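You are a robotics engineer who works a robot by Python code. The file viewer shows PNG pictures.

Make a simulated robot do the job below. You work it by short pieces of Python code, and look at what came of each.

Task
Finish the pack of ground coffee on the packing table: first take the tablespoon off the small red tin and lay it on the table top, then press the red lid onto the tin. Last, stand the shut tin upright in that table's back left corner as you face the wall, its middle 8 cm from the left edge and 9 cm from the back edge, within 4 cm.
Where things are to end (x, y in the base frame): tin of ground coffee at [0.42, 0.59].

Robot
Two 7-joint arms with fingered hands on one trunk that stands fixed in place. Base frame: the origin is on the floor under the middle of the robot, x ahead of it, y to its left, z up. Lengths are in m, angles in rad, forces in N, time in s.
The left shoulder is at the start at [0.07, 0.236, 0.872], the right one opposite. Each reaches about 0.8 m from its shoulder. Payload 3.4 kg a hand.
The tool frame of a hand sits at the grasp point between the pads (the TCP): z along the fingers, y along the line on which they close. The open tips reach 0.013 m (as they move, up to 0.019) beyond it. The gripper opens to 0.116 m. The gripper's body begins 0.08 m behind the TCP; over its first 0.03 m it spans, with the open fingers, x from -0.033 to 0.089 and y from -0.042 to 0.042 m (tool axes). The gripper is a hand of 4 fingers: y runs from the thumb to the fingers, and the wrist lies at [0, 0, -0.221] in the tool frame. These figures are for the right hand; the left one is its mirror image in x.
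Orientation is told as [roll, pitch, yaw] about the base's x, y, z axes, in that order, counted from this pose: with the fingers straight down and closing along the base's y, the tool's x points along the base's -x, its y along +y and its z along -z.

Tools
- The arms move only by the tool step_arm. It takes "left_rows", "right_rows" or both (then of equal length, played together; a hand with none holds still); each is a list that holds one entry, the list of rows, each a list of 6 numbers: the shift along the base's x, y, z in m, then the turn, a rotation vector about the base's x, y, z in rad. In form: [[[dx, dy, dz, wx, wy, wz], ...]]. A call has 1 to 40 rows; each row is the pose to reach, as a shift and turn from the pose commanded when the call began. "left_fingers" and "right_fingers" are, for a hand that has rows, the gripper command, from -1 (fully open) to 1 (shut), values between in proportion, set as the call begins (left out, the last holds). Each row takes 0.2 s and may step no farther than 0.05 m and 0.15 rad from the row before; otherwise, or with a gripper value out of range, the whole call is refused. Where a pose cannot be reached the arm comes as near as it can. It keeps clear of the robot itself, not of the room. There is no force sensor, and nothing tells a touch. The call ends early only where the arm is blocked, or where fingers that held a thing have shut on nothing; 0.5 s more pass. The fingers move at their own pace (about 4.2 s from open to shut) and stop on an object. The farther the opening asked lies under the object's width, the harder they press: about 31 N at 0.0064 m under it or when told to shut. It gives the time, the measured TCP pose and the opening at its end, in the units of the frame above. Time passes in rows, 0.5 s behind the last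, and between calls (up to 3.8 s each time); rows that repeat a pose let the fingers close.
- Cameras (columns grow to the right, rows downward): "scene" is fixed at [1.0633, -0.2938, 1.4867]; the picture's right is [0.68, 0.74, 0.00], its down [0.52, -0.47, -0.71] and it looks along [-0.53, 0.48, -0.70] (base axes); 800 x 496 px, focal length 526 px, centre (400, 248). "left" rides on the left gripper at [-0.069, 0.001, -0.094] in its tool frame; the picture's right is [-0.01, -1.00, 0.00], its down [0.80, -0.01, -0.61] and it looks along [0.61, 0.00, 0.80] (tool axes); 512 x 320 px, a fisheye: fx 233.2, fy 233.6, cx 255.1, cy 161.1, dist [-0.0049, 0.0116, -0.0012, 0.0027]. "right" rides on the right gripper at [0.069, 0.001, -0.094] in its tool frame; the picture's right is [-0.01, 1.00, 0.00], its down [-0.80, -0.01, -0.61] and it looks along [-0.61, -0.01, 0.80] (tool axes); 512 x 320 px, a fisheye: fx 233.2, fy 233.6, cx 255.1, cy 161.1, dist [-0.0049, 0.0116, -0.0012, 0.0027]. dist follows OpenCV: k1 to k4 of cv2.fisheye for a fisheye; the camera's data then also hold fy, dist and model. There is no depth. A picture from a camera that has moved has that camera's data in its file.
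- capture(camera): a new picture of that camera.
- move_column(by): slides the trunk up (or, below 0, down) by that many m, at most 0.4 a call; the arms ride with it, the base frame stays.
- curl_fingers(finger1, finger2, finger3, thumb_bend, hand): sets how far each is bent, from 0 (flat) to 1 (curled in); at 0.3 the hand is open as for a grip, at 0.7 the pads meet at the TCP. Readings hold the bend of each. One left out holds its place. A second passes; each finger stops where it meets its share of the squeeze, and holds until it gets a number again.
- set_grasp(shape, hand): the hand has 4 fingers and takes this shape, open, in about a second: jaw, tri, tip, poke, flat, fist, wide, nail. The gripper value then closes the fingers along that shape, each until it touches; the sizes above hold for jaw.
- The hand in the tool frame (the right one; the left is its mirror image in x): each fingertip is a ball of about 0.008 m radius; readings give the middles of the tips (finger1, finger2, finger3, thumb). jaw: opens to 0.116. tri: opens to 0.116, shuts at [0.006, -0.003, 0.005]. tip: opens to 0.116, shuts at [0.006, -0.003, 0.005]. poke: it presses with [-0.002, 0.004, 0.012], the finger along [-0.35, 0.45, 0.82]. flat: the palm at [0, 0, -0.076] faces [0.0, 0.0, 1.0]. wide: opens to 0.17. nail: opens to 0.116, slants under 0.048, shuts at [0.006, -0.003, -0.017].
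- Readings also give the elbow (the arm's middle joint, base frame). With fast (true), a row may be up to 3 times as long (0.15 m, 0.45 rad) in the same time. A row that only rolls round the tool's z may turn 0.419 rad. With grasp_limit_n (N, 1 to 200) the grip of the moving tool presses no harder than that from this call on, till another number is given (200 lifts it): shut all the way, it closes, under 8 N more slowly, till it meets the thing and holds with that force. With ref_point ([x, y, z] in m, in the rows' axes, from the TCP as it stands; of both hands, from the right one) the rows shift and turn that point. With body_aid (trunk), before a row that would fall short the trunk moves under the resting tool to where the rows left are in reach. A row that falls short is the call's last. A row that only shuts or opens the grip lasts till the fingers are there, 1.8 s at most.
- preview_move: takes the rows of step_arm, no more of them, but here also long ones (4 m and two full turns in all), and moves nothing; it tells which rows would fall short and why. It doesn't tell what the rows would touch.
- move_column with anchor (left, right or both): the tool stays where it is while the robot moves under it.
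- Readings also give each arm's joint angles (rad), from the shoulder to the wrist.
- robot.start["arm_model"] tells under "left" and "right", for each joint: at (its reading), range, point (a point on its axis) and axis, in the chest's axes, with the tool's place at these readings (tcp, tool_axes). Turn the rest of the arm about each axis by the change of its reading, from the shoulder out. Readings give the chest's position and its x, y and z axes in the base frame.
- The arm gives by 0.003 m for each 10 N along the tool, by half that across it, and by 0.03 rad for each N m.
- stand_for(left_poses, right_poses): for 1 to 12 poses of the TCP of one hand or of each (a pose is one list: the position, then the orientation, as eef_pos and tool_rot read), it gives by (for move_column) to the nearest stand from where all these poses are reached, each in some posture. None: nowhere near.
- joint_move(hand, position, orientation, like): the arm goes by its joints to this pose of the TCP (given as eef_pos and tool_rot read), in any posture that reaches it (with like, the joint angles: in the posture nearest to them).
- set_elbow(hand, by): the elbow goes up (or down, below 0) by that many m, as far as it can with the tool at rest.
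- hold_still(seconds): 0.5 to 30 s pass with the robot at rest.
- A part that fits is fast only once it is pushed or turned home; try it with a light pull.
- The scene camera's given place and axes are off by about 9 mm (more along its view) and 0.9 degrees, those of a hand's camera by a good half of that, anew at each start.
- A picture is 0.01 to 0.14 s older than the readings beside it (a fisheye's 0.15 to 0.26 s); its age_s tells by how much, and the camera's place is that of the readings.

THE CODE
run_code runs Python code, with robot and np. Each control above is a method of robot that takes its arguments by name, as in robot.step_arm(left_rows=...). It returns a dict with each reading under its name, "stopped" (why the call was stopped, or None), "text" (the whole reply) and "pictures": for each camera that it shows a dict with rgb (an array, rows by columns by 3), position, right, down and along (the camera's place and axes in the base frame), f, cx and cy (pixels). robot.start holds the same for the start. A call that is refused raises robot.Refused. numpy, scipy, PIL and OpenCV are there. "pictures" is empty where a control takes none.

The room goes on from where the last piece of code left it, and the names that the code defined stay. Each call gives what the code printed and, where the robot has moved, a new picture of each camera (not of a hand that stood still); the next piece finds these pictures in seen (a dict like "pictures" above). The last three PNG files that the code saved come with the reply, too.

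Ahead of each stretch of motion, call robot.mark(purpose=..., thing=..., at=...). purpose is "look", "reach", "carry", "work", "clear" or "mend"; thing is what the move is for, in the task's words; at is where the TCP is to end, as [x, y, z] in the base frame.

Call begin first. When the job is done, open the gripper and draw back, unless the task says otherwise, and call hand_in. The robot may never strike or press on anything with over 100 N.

Request:
begin()

```text
The code runs in /workdir/runs/start0.
t: 0.0
left_eef_pos: [0.3419, 0.3638, 0.9845]
left_tool_rot: [-0.001, 0.0, 0.0]
left_width: 0.116
left_shape: jaw
left_bend: [0.3, 0.3, 0.3, 0.3]
left_fingertips: [[-0.0188, 0.066, 0.0052], [0.0185, 0.0662, 0.0048], [0.0196, -0.0658, 0.0052], [-0.0186, -0.066, 0.0054]]
left_joint angles: [0.098, 2.316, 0.433, 1.573, 2.396, -1.976, 1.887]
left_elbow: [0.0766, 0.4294, 1.0686]
right_eef_pos: [0.4087, 0.04, 0.9595]
right_tool_rot: [-0.003, 0.001, 0.003]
right_width: 0.1158
right_shape: jaw
right_bend: [0.3, 0.3, 0.3, 0.3]
right_fingertips: [[0.0186, 0.0662, 0.0043], [-0.0194, 0.0651, 0.0049], [-0.0181, -0.0657, 0.0045], [0.0193, -0.0666, 0.0051]]
right_joint angles: [2.218, -0.021, -1.405, 1.0, 2.08, -2.009, -0.379]
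right_elbow: [0.285, -0.2025, 1.0399]
trunk travel left (down, up): [-0.379, 0.561]
chest position: [0.0018, 0.0011, 0.8728]
chest axes: [[1.0, 0.0004, -0.0021], [-0.0004, 1.0, -0.0014], [0.0021, 0.0014, 1.0]]
at 0 s; pictures: scene, right, left
```

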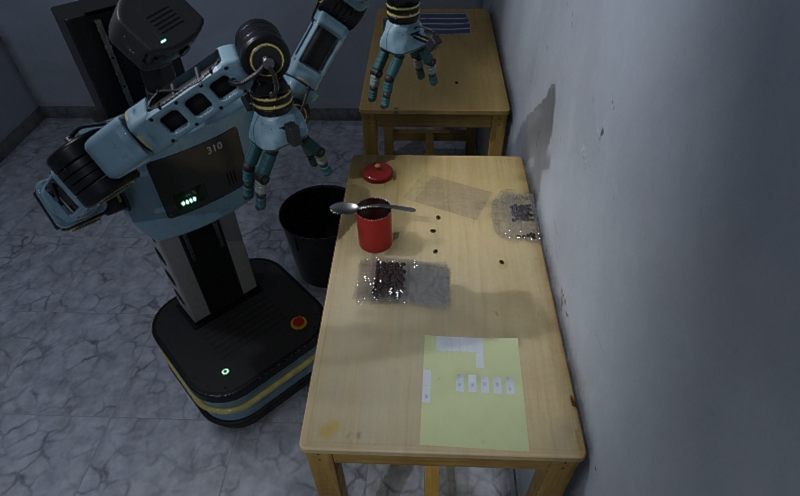

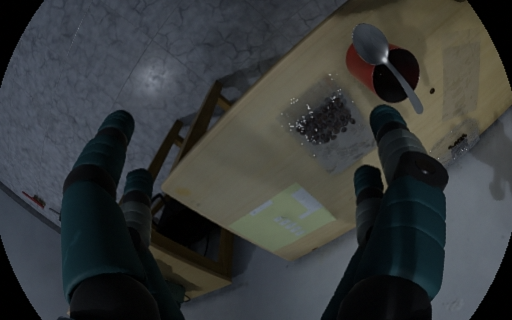

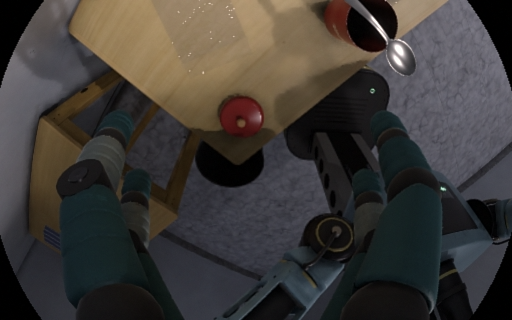

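```python
from PIL import Image
import cv2, json
S=robot.start
print(S.keys())
for k,p in S['pictures'].items():
    print(k,{a:(b if a!='rgb' else b.shape) for a,b in p.items()})
print(S['arm_model'])
def crop(p,box,scale,name):
    im=Image.fromarray(np.asarray(p['rgb']).astype(np.uint8)).crop(box)
    im=im.resize((im.width*scale,im.height*scale),Image.BICUBIC); im.save(name)
P0=S['pictures']
crop(P0['scene'],(310,140,450,270),7,'a.png')
crop(P0['right'],(320,0,460,130),7,'b.png')
crop(P0['left'],(200,0,440,170),4,'c.png')
```

```text
dict_keys(['stopped', 'text', 't', 'left_eef_pos', 'left_tool_rot', 'left_width', 'left_shape', 'left_bend', 'left_fingertips', 'left_joint angles', 'left_elbow', 'right_eef_pos', 'right_tool_rot', 'right_width', 'right_shape', 'right_bend', 'right_fingertips', 'right_joint angles', 'right_elbow', 'trunk travel left (down, up)', 'chest position', 'chest axes', 'pictures', 'arm_model'])
scene {'position': array([ 1.0633, -0.2938,  1.4867]), 'right': array([0.6765, 0.7364, 0.    ]), 'down': array([ 0.5155, -0.4735, -0.7142]), 'along': array([-0.526 ,  0.4832, -0.7   ]), 'f': 526.4, 'cx': 400.0, 'cy': 248.0, 'age_s': 0.048, 'rgb': (496, 800, 3)}
right {'position': array([0.3405, 0.0401, 1.0551]), 'right': array([ 8.4e-03,  1.0e+00, -7.0e-04]), 'down': array([ 0.7953, -0.0063,  0.6062]), 'along': array([ 0.6061, -0.0057, -0.7954]), 'f': 233.2, 'cx': 255.1, 'cy': 161.1, 'fy': 233.6, 'dist': array([-0.0049,  0.0116, -0.0012,  0.0027]), 'model': 'fisheye', 'age_s': 0.182, 'rgb': (320, 512, 3)}
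left {'position': array([0.4115, 0.3655, 1.0805]), 'right': array([ 8.900e-03, -9.999e-01,  5.000e-04]), 'down': array([-0.7943, -0.0068,  0.6075]), 'along': array([-0.6075, -0.0057, -0.7943]), 'f': 233.2, 'cx': 255.1, 'cy': 161.1, 'fy': 233.6, 'dist': array([-0.0049,  0.0116, -0.0012,  0.0027]), 'model': 'fisheye', 'age_s': 0.236, 'rgb': (320, 512, 3)}
{'left': {'at': [0.09791, 2.31588, 0.43249, 1.57167, 2.39546, -1.97589, 1.88635], 'range': [[-1.15192, 2.96706], [-0.40143, 2.56563], [-2.56563, 2.56563], [0.03491, 2.51327], [-2.86234, 2.86234], [-2.00713, 2.00713], [-3.00197, 3.00197]], 'point': [[0.0682, 0.1679, 0.0005], [0.0682, 0.2348, 0.0006], [0.0627, 0.2951, 0.056], [0.0747, 0.4274, 0.1968], [0.1576, 0.4207, 0.2546], [0.3377, 0.3618, 0.3363], [0.3378, 0.3619, 0.2813]], 'axis': [[0.0, -1.0, -0.0014], [0.995, -0.0001, 0.0997], [0.0676, -0.734, -0.6758], [0.4836, 0.6165, -0.6213], [-0.8727, 0.2854, -0.396], [-0.3098, -0.9508, -0.0027], [-0.0028, -0.0019, 1.0]], 'slides': [False, False, False, False, False, False, False], 'tcp': [0.3383, 0.3622, 0.1149], 'tool_axes': [[-1.0, -0.0006, -0.0028], [-0.0007, 1.0, 0.0019], [0.0028, 0.0019, -1.0]]}, 'right': {'at': [2.21796, -0.02164, -1.40551, 0.99972, 2.08113, -2.00975, -0.37856], 'range': [[-1.15192, 2.96706], [-0.40143, 2.56563], [-2.56563, 2.56563], [0.03491, 2.51327], [-2.86234, 2.86234], [-2.00713, 2.00713], [-3.00197, 3.00197]], 'point': [[0.0682, -0.1705, 0.0], [0.0682, -0.2374, -0.0001], [0.1335, -0.2356, 0.0495], [0.2827, -0.2034, 0.1686], [0.336, -0.1365, 0.2229], [0.4046, 0.037, 0.3111], [0.4048, 0.0371, 0.2561]], 'axis': [[0.0, -1.0, -0.0014], [0.6046, 0.0012, -0.7965], [0.7963, 0.0208, 0.6045], [-0.5935, -0.1656, 0.7876], [0.3325, 0.8407, 0.4274], [0.9295, -0.3689, 0.0027], [0.0035, 0.0015, -1.0]], 'slides': [False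, False, False, False, False, False, False], 'tcp': [0.4054, 0.0373, 0.0897], 'tool_axes': [[-1.0, -0.0007, -0.0035], [-0.0007, 1.0, 0.0015], [0.0035, 0.0015, -1.0]]}}
at 0 s; pictures: a.png, b.png, c.png
```

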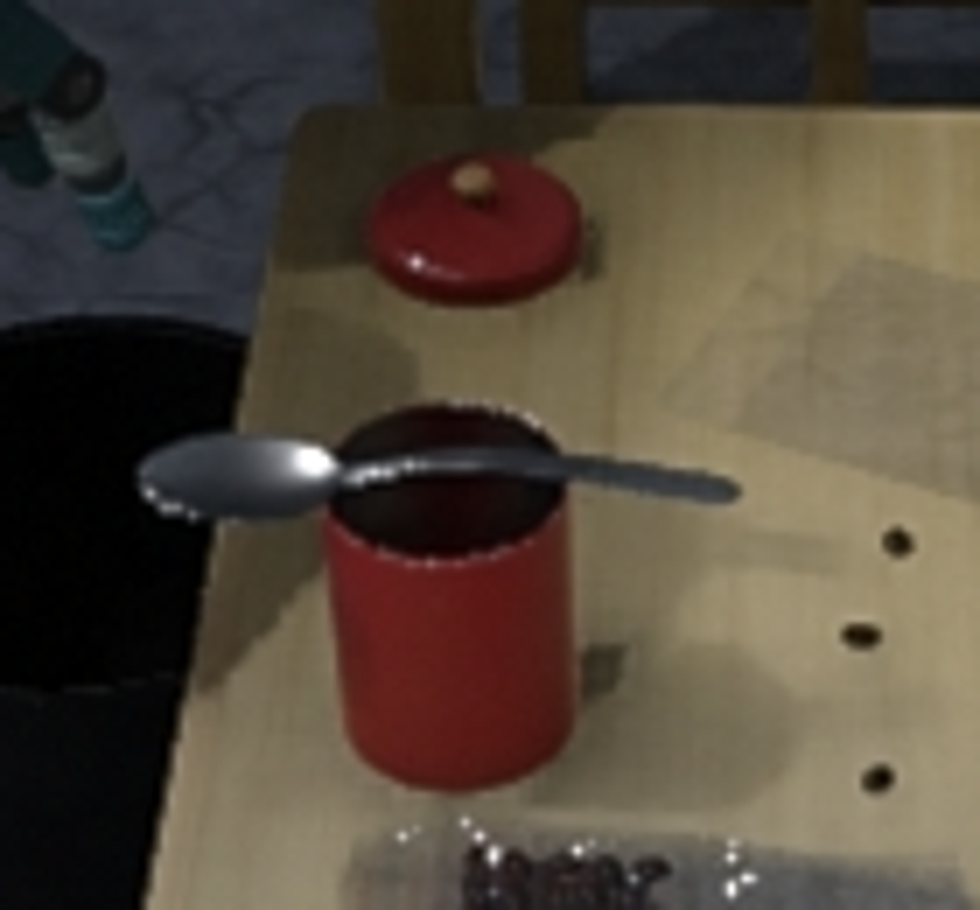

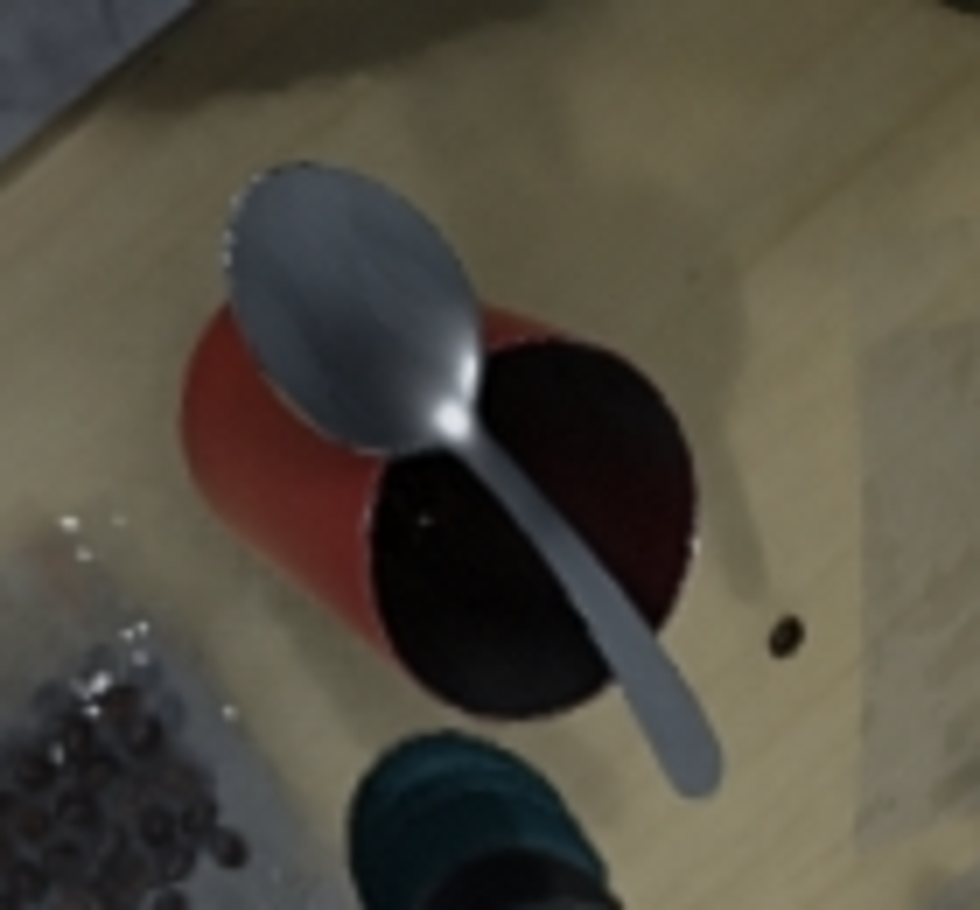

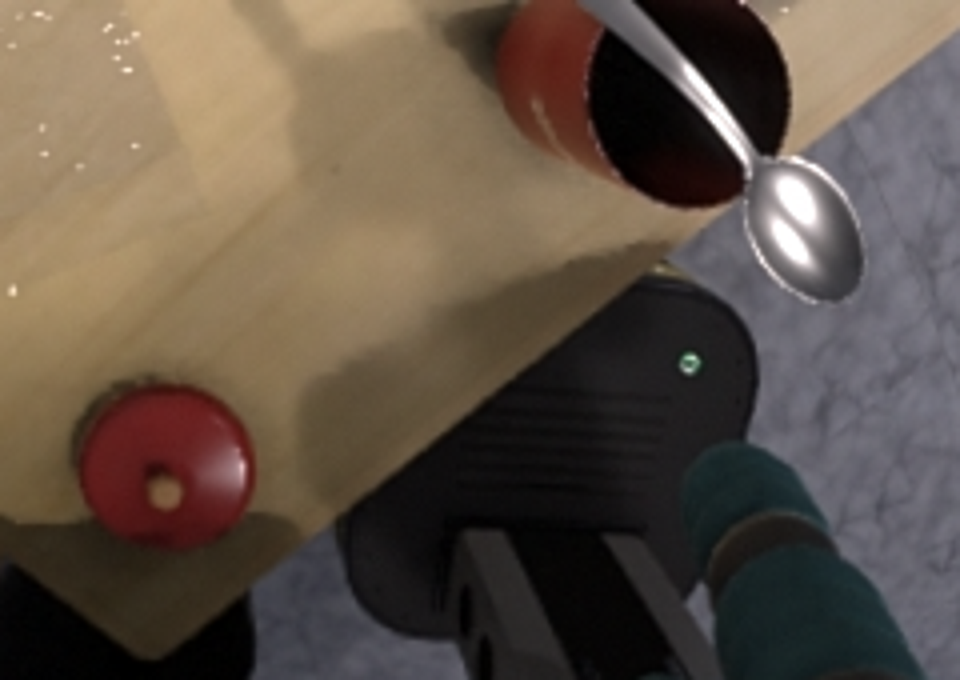

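```python
from scipy.optimize import least_squares
from scipy.spatial.transform import Rotation as Rot
np.set_printoptions(precision=4,suppress=True,linewidth=150)
def camR(p):
    M=np.stack([p['right'],p['down'],p['along']],1)
    U,_,V=np.linalg.svd(M); return U@V
def ray(p,u,v):
    if p.get('model')=='fisheye':
        x=(u-p['cx'])/p['f']; y=(v-p['cy'])/p['fy']; td=np.hypot(x,y); k=p['dist']; t=td
        for _ in range(30):
            t=t-(t*(1+k[0]*t**2+k[1]*t**4+k[2]*t**6+k[3]*t**8)-td)/(1+3*k[0]*t**2+5*k[1]*t**4+7*k[2]*t**6+9*k[3]*t**8)
        d=np.array([x/td*np.sin(t),y/td*np.sin(t),np.cos(t)]) if td>1e-9 else np.array([0,0,1.])
    else:
        d=np.array([(u-p['cx'])/p['f'],(v-p['cy'])/p['f'],1]); d/=np.linalg.norm(d)
    return np.array(p['position']),camR(p)@d
def proj(p,X):
    X=np.atleast_2d(X); c=(X-p['position'])@camR(p)
    if p.get('model')=='fisheye':
        r=np.hypot(c[:,0],c[:,1]); t=np.arctan2(r,c[:,2]); k=p['dist']
        td=t*(1+k[0]*t**2+k[1]*t**4+k[2]*t**6+k[3]*t**8)
        return np.stack([p['cx']+p['f']*td*c[:,0]/r,p['cy']+p['fy']*td*c[:,1]/r],1)
    return np.stack([p['cx']+p['f']*c[:,0]/c[:,2],p['cy']+p['f']*c[:,1]/c[:,2]],1)
def tri(*obs):
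    A=np.zeros((3,3));b=np.zeros(3);R=[]
    for p,u,v in obs:
        o,d=ray(p,u,v);M=np.eye(3)-np.outer(d,d);A+=M;b+=M@o;R.append((o,M))
    X=np.linalg.solve(A,b)
    return X,np.array([np.linalg.norm(M@(X-o)) for o,M in R])
def onz(p,u,v,z):
    o,d=ray(p,u,v); return o+d*(z-o[2])/d[2]
sc,ri,le=P0['scene'],P0['right'],P0['left']
A=lambda x,y:(sc,310+(x+.5)/7-.5,140+(y+.5)/7-.5)
B=lambda x,y:(ri,320+(x+.5)/7-.5,(y+.5)/7-.5)
C=lambda x,y:(le,200+(x+.5)/4-.5,(y+.5)/4-.5)
print('knob',tri(A(474,180),C(165,491)))
print('neck',tri(A(340,473),B(465,437),C(757,166)))
print('neck RL',tri(B(465,437),C(757,166)))
print('bowl tip',tri(A(138,478),B(265,172),C(847,295)))
print('bowl tip RL',tri(B(265,172),C(847,295)))
print('handle end',tri(A(741,491),B(706,797)))
print('corner',tri(A(298,103),C(147,668)))
print('corner BL',tri((sc,521,156),(le,68,32)))
print('corner FR',tri((sc,300,447),(ri,161,187)))
print('corner BR',tri((sc,586,457),(ri,290,262)))
crop(sc,(280,130,600,480),3,'a.png')
crop(le,(0,0,512,320),2,'b.png')
crop(ri,(0,0,512,320),2,'c.png')
```

```text
knob (array([0.226 , 0.3914, 0.7196]), array([0.006, 0.006]))
neck (array([0.3921, 0.1981, 0.7962]), array([0.0068, 0.0035, 0.0052]))
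neck RL (array([0.3892, 0.1952, 0.8003]), array([0.0014, 0.0014]))
bowl tip (array([0.354 , 0.1522, 0.7983]), array([0.0083, 0.0054, 0.0057]))
bowl tip RL (array([0.351 , 0.1493, 0.8032]), array([0.0026, 0.0026]))
handle end (array([0.4641, 0.3001, 0.7721]), array([0.0006, 0.0006]))
corner (array([0.1048, 0.4055, 0.6876]), array([0.0077, 0.0077]))
corner BL (array([0.4225, 0.7292, 0.6865]), array([0., 0.]))
corner FR (array([ 0.6862, -0.1671,  0.6991]), array([0.0077, 0.0077]))
corner BR (array([0.9983, 0.1436, 0.71  ]), array([0.001, 0.001]))
at 0 s; pictures: a.png, b.png, c.png
```

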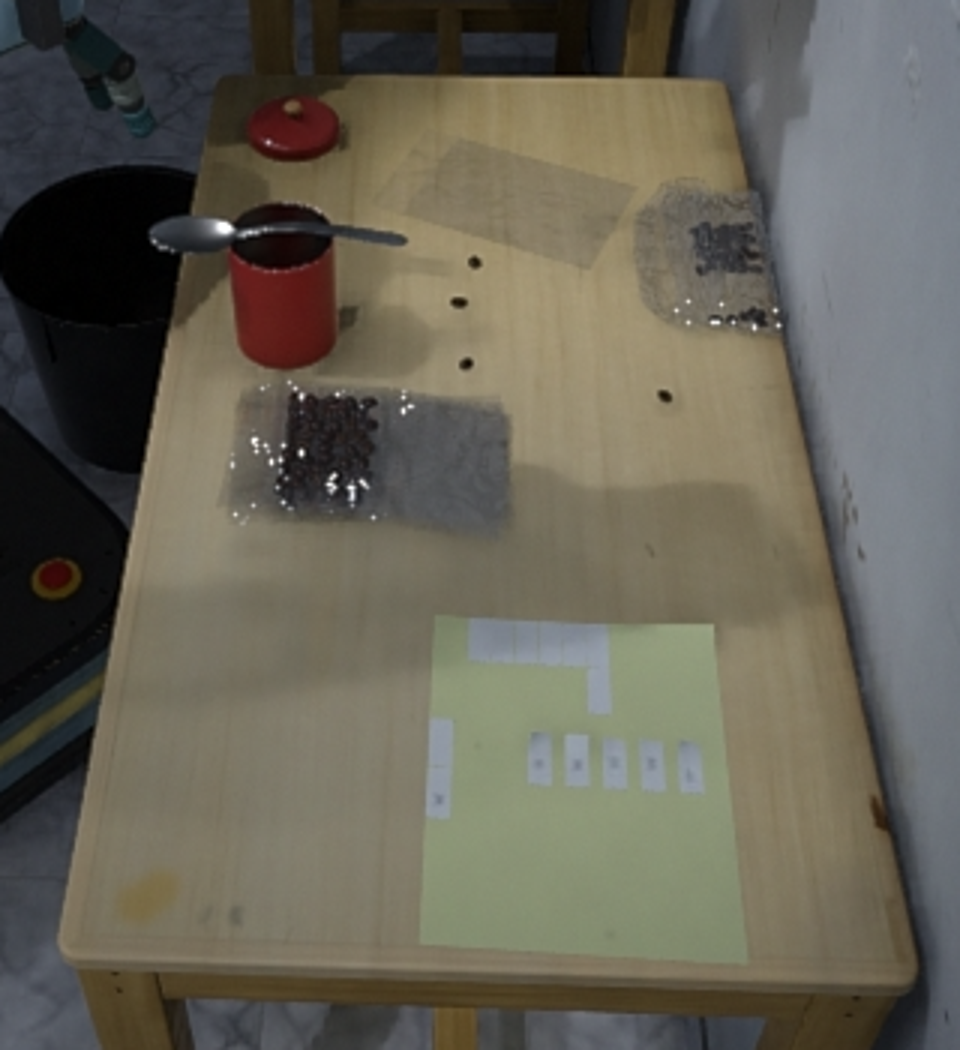

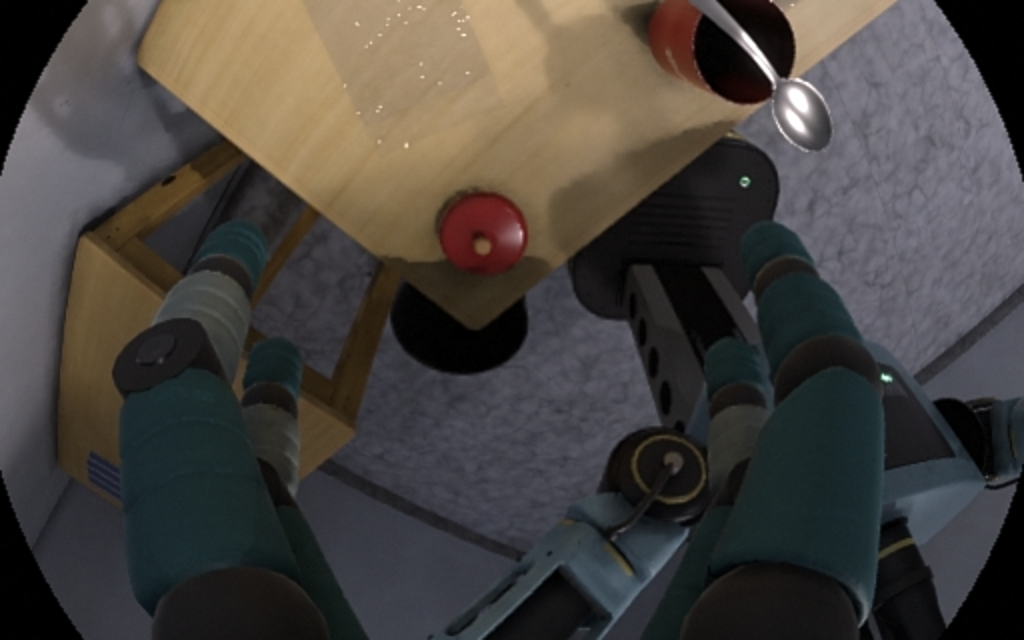

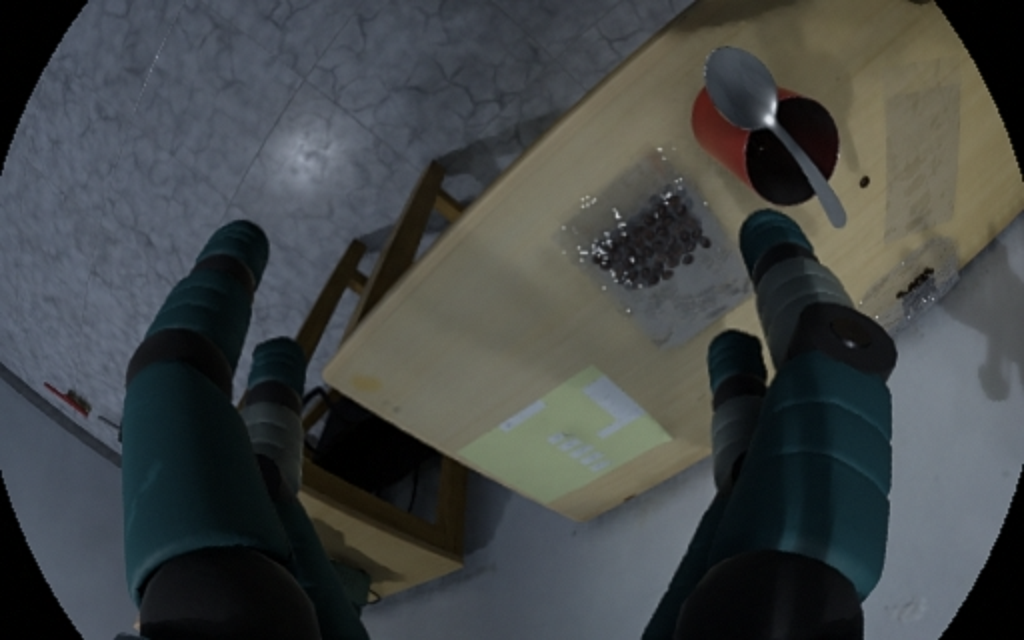

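```python
from PIL import ImageDraw
R0=np.diag([-1.,1,-1])
def toolR(rpy): return Rot.from_euler('xyz',rpy).as_matrix()@R0
def tips(S,h):
    return np.array(S[h+'_eef_pos'])+np.array(S[h+'_fingertips'])@toolR(S[h+'_tool_rot']).T
def view(p,box,scale,name,pts=None,gain=1.0,gamma=1.0,grid=10,lines=None):
    a=np.asarray(p['rgb']).astype(float)/255
    a=np.clip(a*gain,0,1)**gamma
    im=Image.fromarray((a*255).astype(np.uint8)).crop(box)
    im=im.resize((im.width*scale,im.height*scale),Image.BICUBIC)
    d=ImageDraw.Draw(im)
    f=lambda u,v:((u-box[0]+.5)*scale-.5,(v-box[1]+.5)*scale-.5)
    if grid:
        for u in range(int(np.ceil(box[0]/grid)*grid),box[2],grid):
            x,_=f(u,0); d.line([x,0,x,8],fill=(255,255,0)); d.text((x+2,8),str(u),fill=(255,255,0))
        for v in range(int(np.ceil(box[1]/grid)*grid),box[3],grid):
            _,y=f(0,v); d.line([0,y,8,y],fill=(255,255,0)); d.text((10,y-5),str(v),fill=(255,255,0))
    if pts is not None:
        for u,v in pts:
            x,y=f(u,v); d.ellipse([x-1.5,y-1.5,x+1.5,y+1.5],fill=(0,255,0))
    if lines is not None:
        for L in lines:
            d.line([f(u,v) for u,v in L],fill=(0,255,255),width=1)
    if name: im.save(name)
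    return im
def sph(p,c,r,n=24):
    d=c-p['position']; L=np.linalg.norm(d); d=d/L
    a=np.cross(d,[0.3,0.5,0.8]);a/=np.linalg.norm(a);b=np.cross(d,a)
    t=np.linspace(0,2*np.pi,n,endpoint=False)
    return proj(p,c+r*(np.outer(np.cos(t),a)+np.outer(np.sin(t),b)))
pts=np.vstack([sph(sc,c,.008,12) for c in np.vstack([tips(S,'left'),tips(S,'right')])])
view(sc,(230,50,450,220),6,'a.png',pts,gamma=.7)
view(le,(80,90,430,220),4,'b.png',np.vstack([sph(le,c,.008) for c in tips(S,'left')]),gamma=.7)
view(ri,(80,90,430,220),4,'c.png',np.vstack([sph(ri,c,.008) for c in tips(S,'right')]),gamma=.7)
for h in ['left','right']:
    p=P0[h];R=toolR(S[h+'_tool_rot']);print(S[h+'_eef_pos'],S[h+'_tool_rot'],(p['position']-S[h+'_eef_pos'])@R,R.T@camR(p))
```

```text
[0.3419, 0.3638, 0.9845] [-0.001, 0.0, 0.0] [-0.0696  0.0016 -0.096 ] [[-0.0089  0.7943  0.6075]
 [-1.     -0.0074 -0.005 ]
 [ 0.0006 -0.6075  0.7943]]
[0.4087, 0.04, 0.9595] [-0.003, 0.001, 0.003] [ 0.0683  0.     -0.0955] [[-0.0114 -0.7947 -0.6069]
 [ 0.9999 -0.0105 -0.0051]
 [-0.0023 -0.6069  0.7948]]
at 0 s; pictures: a.png, b.png, c.png
```

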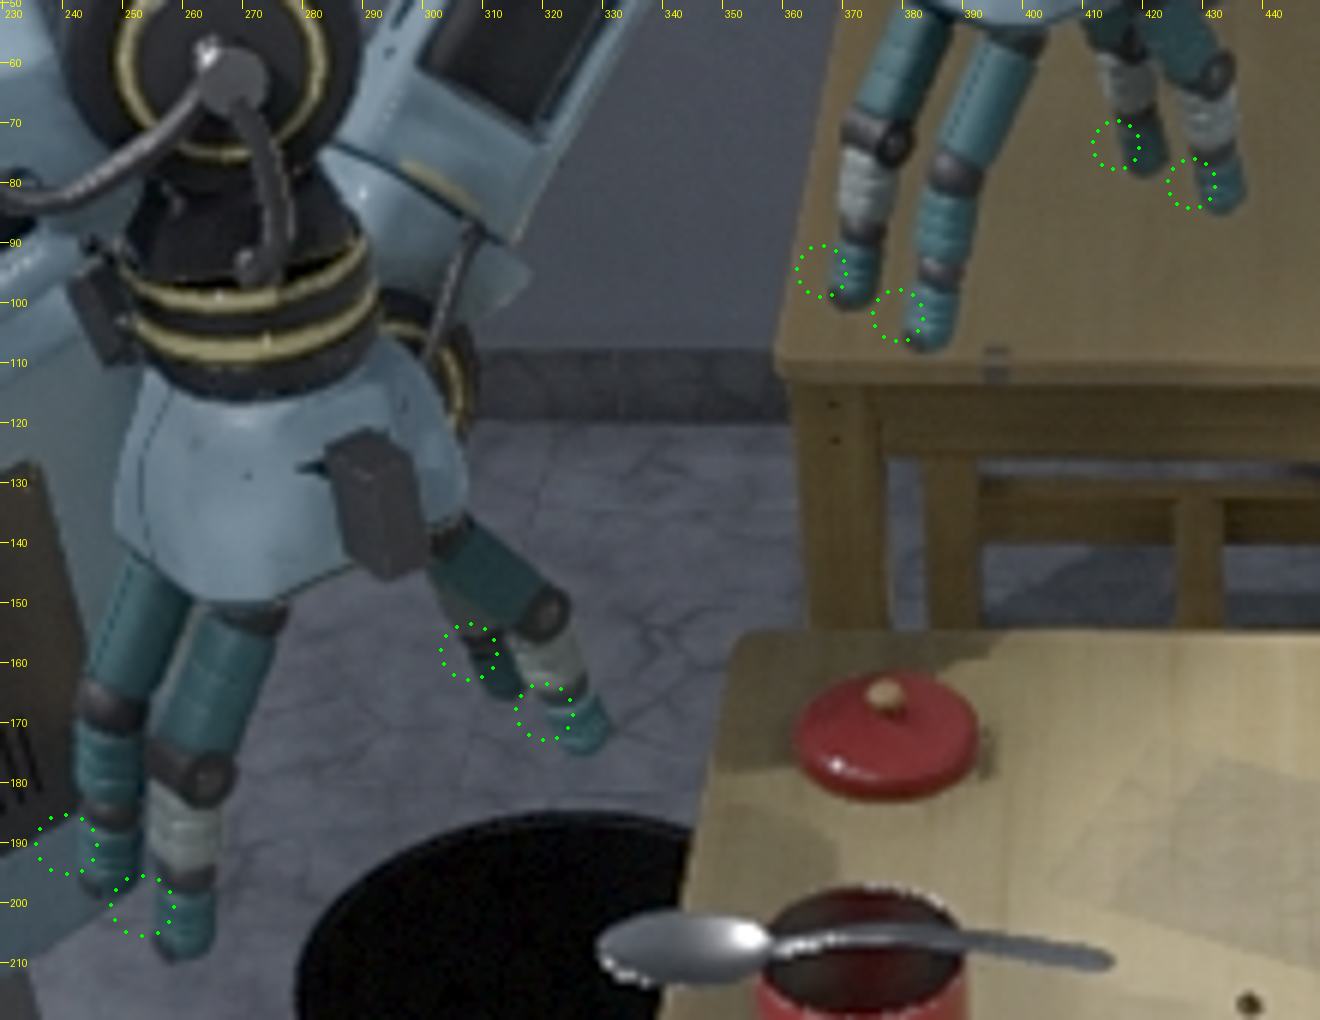

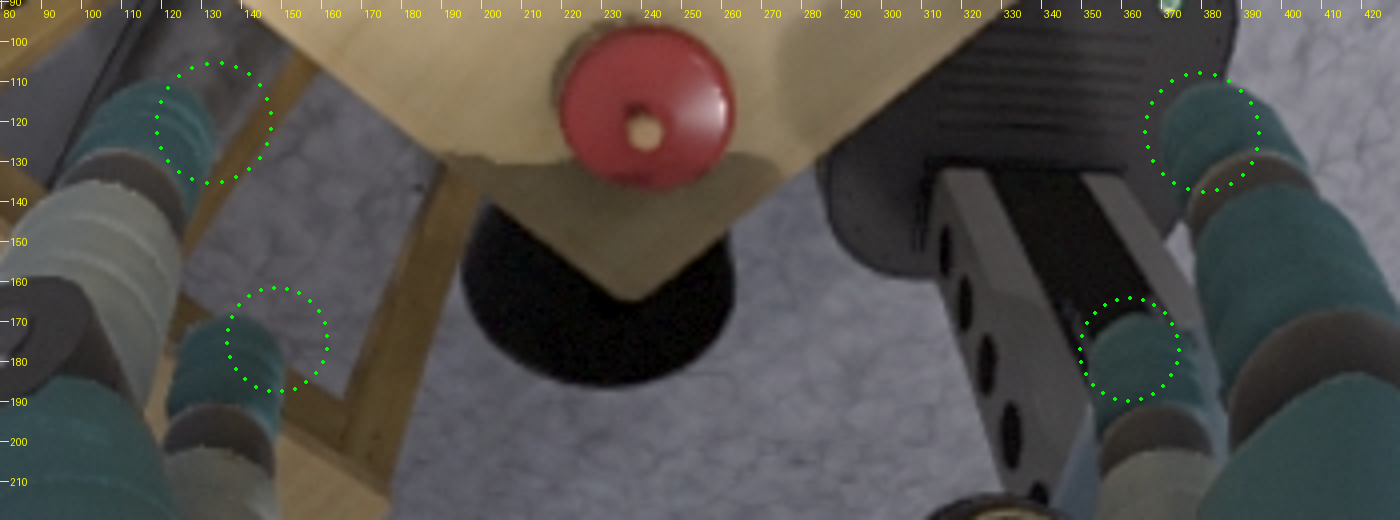

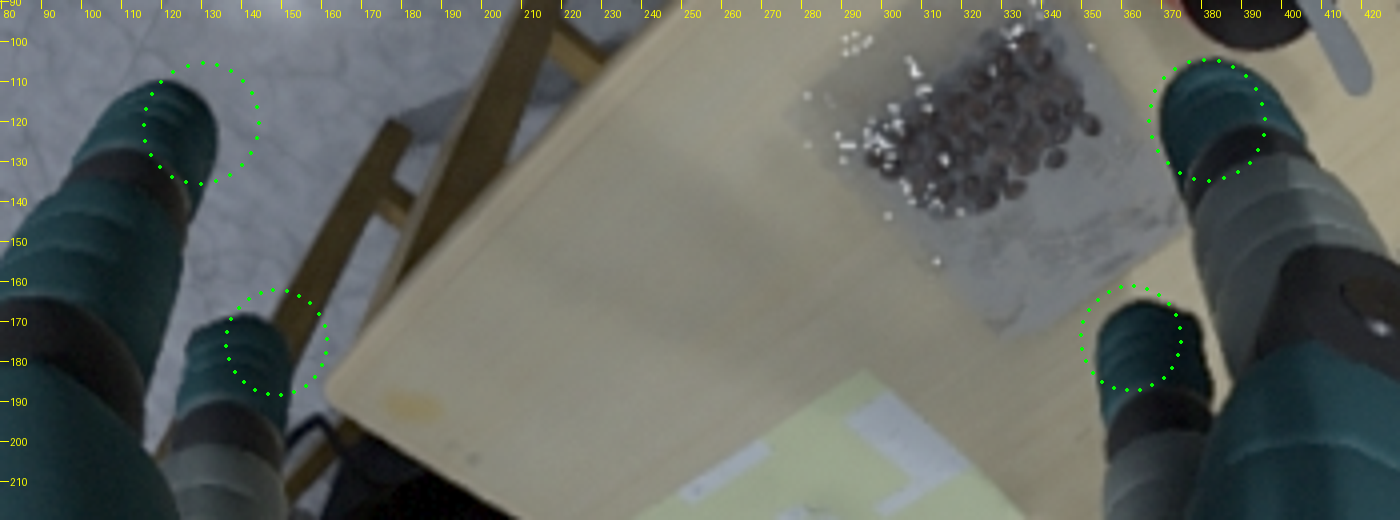

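```python
view(sc,(322,150,447,260),10,'a.png',gamma=.7)
view(le,(315,0,425,85),11,'b.png',gamma=.7)
view(ri,(338,15,448,120),11,'c.png',gamma=.6)
```

```text
at 0 s; pictures: a.png, b.png, c.png
```

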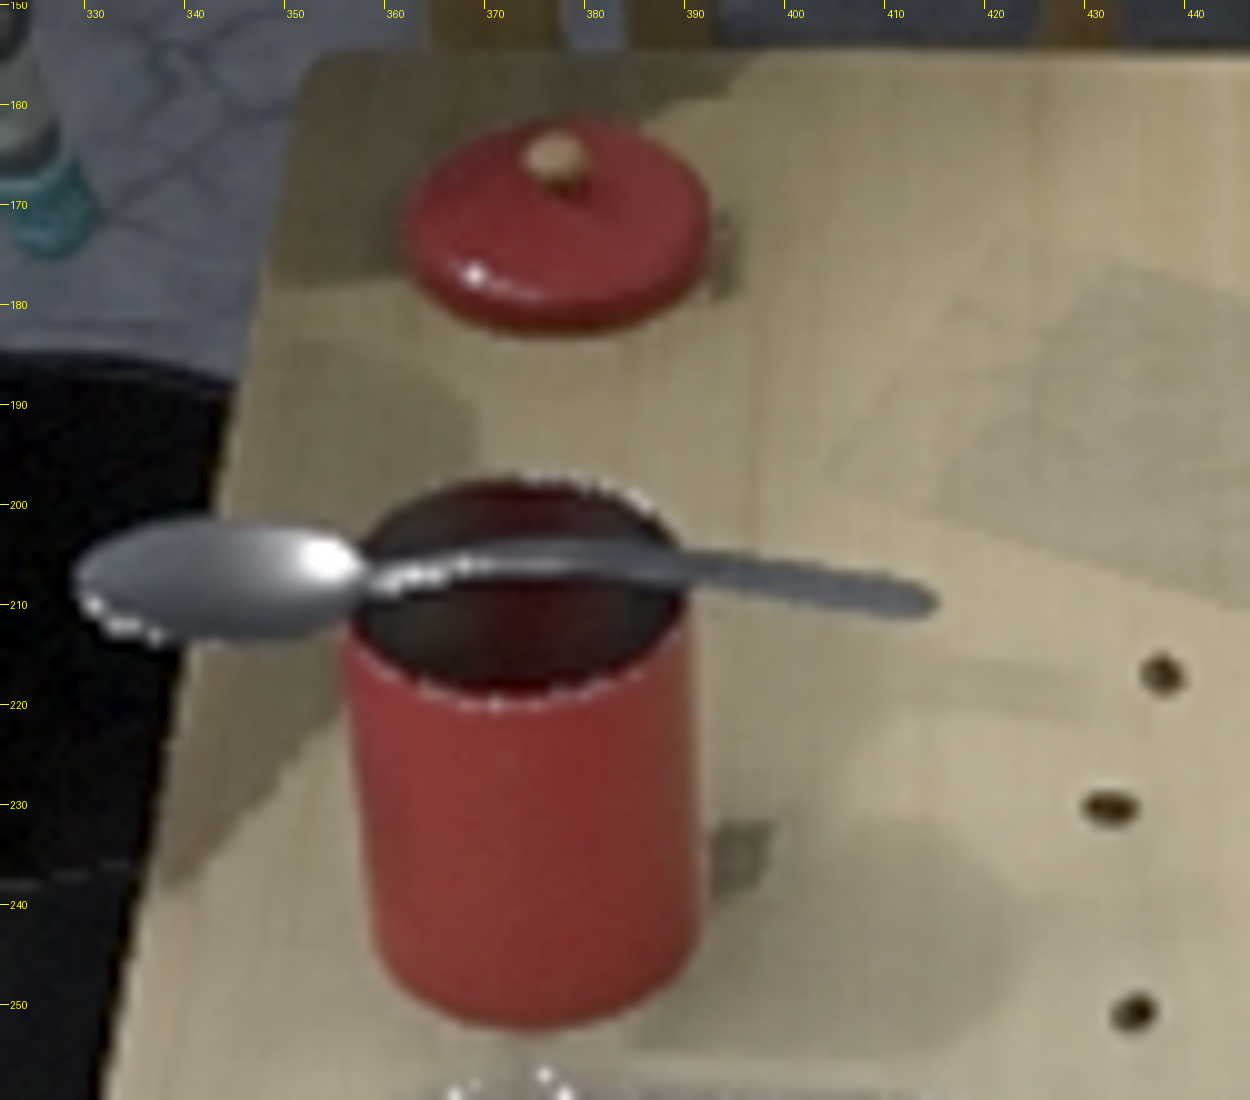

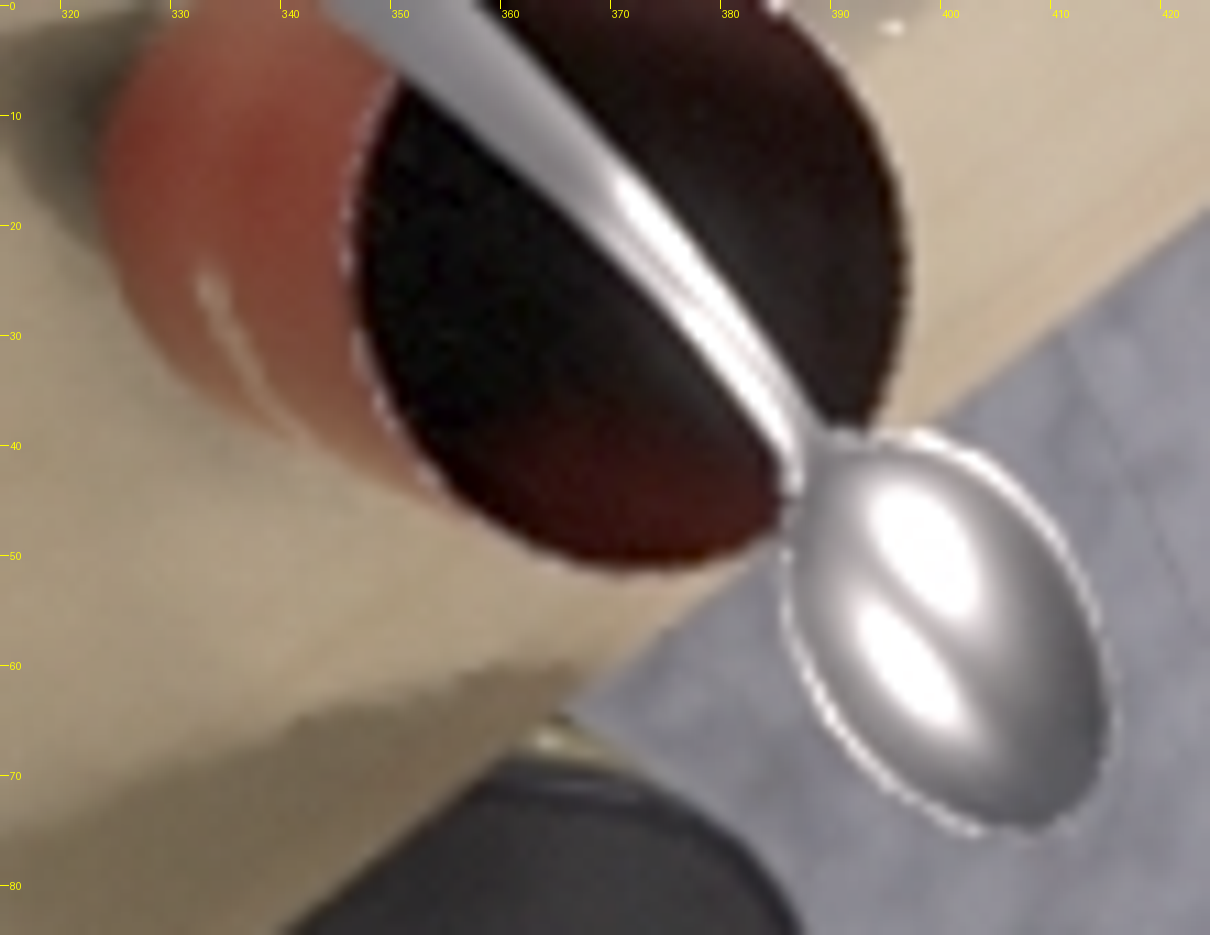

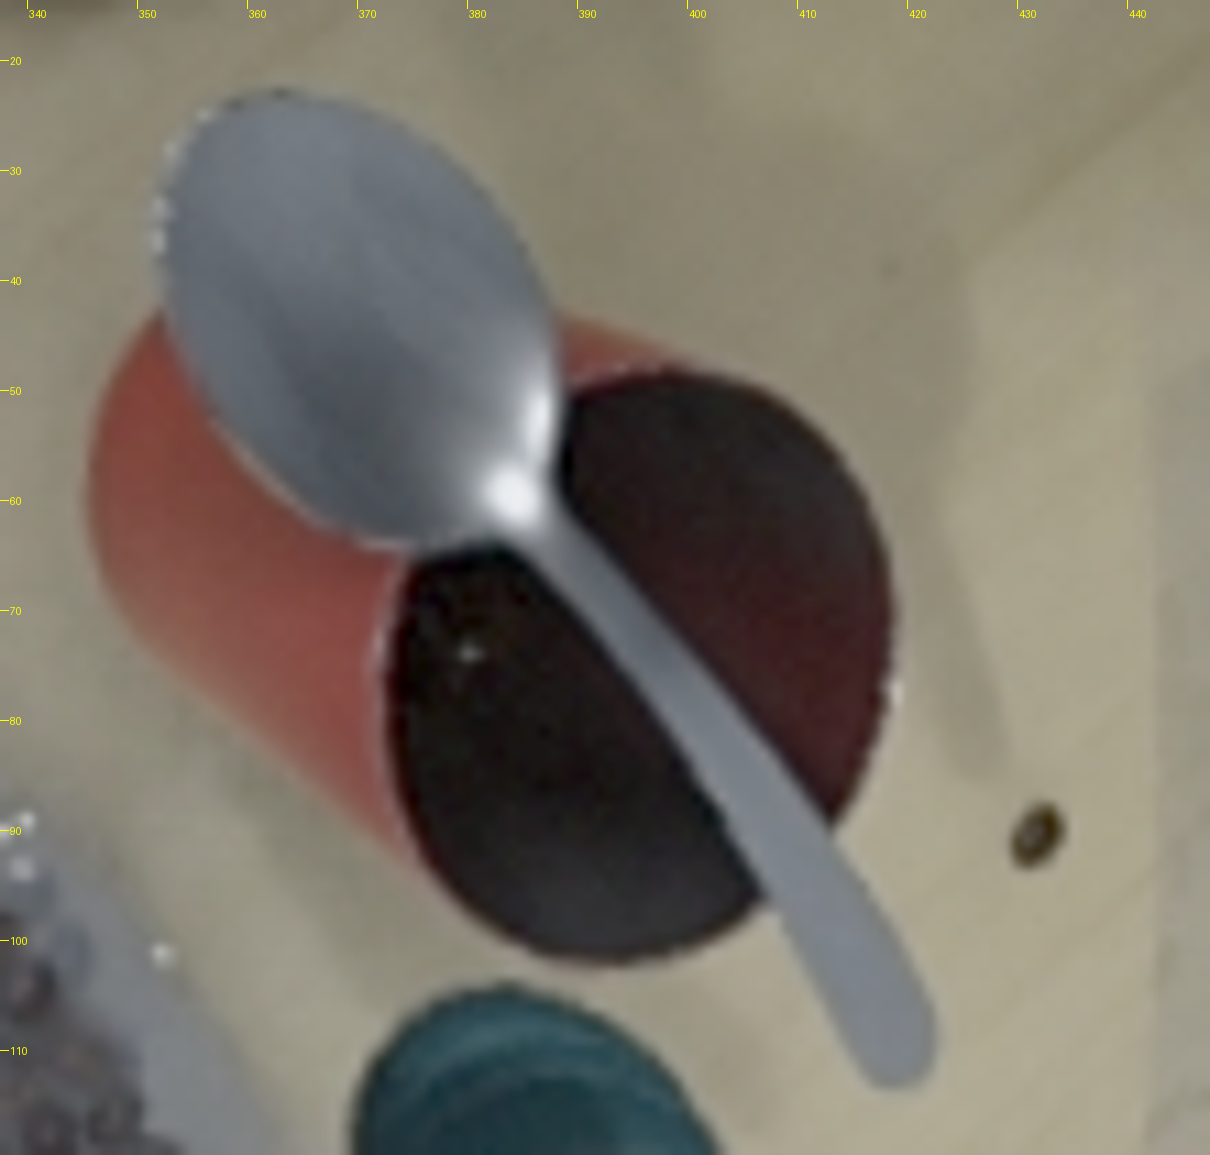

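```python
view(sc,(290,320,600,470),4,'a.png',gamma=.8,grid=20)
view(le,(205,85,275,170),12,'b.png',gamma=.7)
view(ri,(150,165,360,275),6,'c.png',gamma=.7)
```

```text
at 0 s; pictures: a.png, b.png, c.png
```

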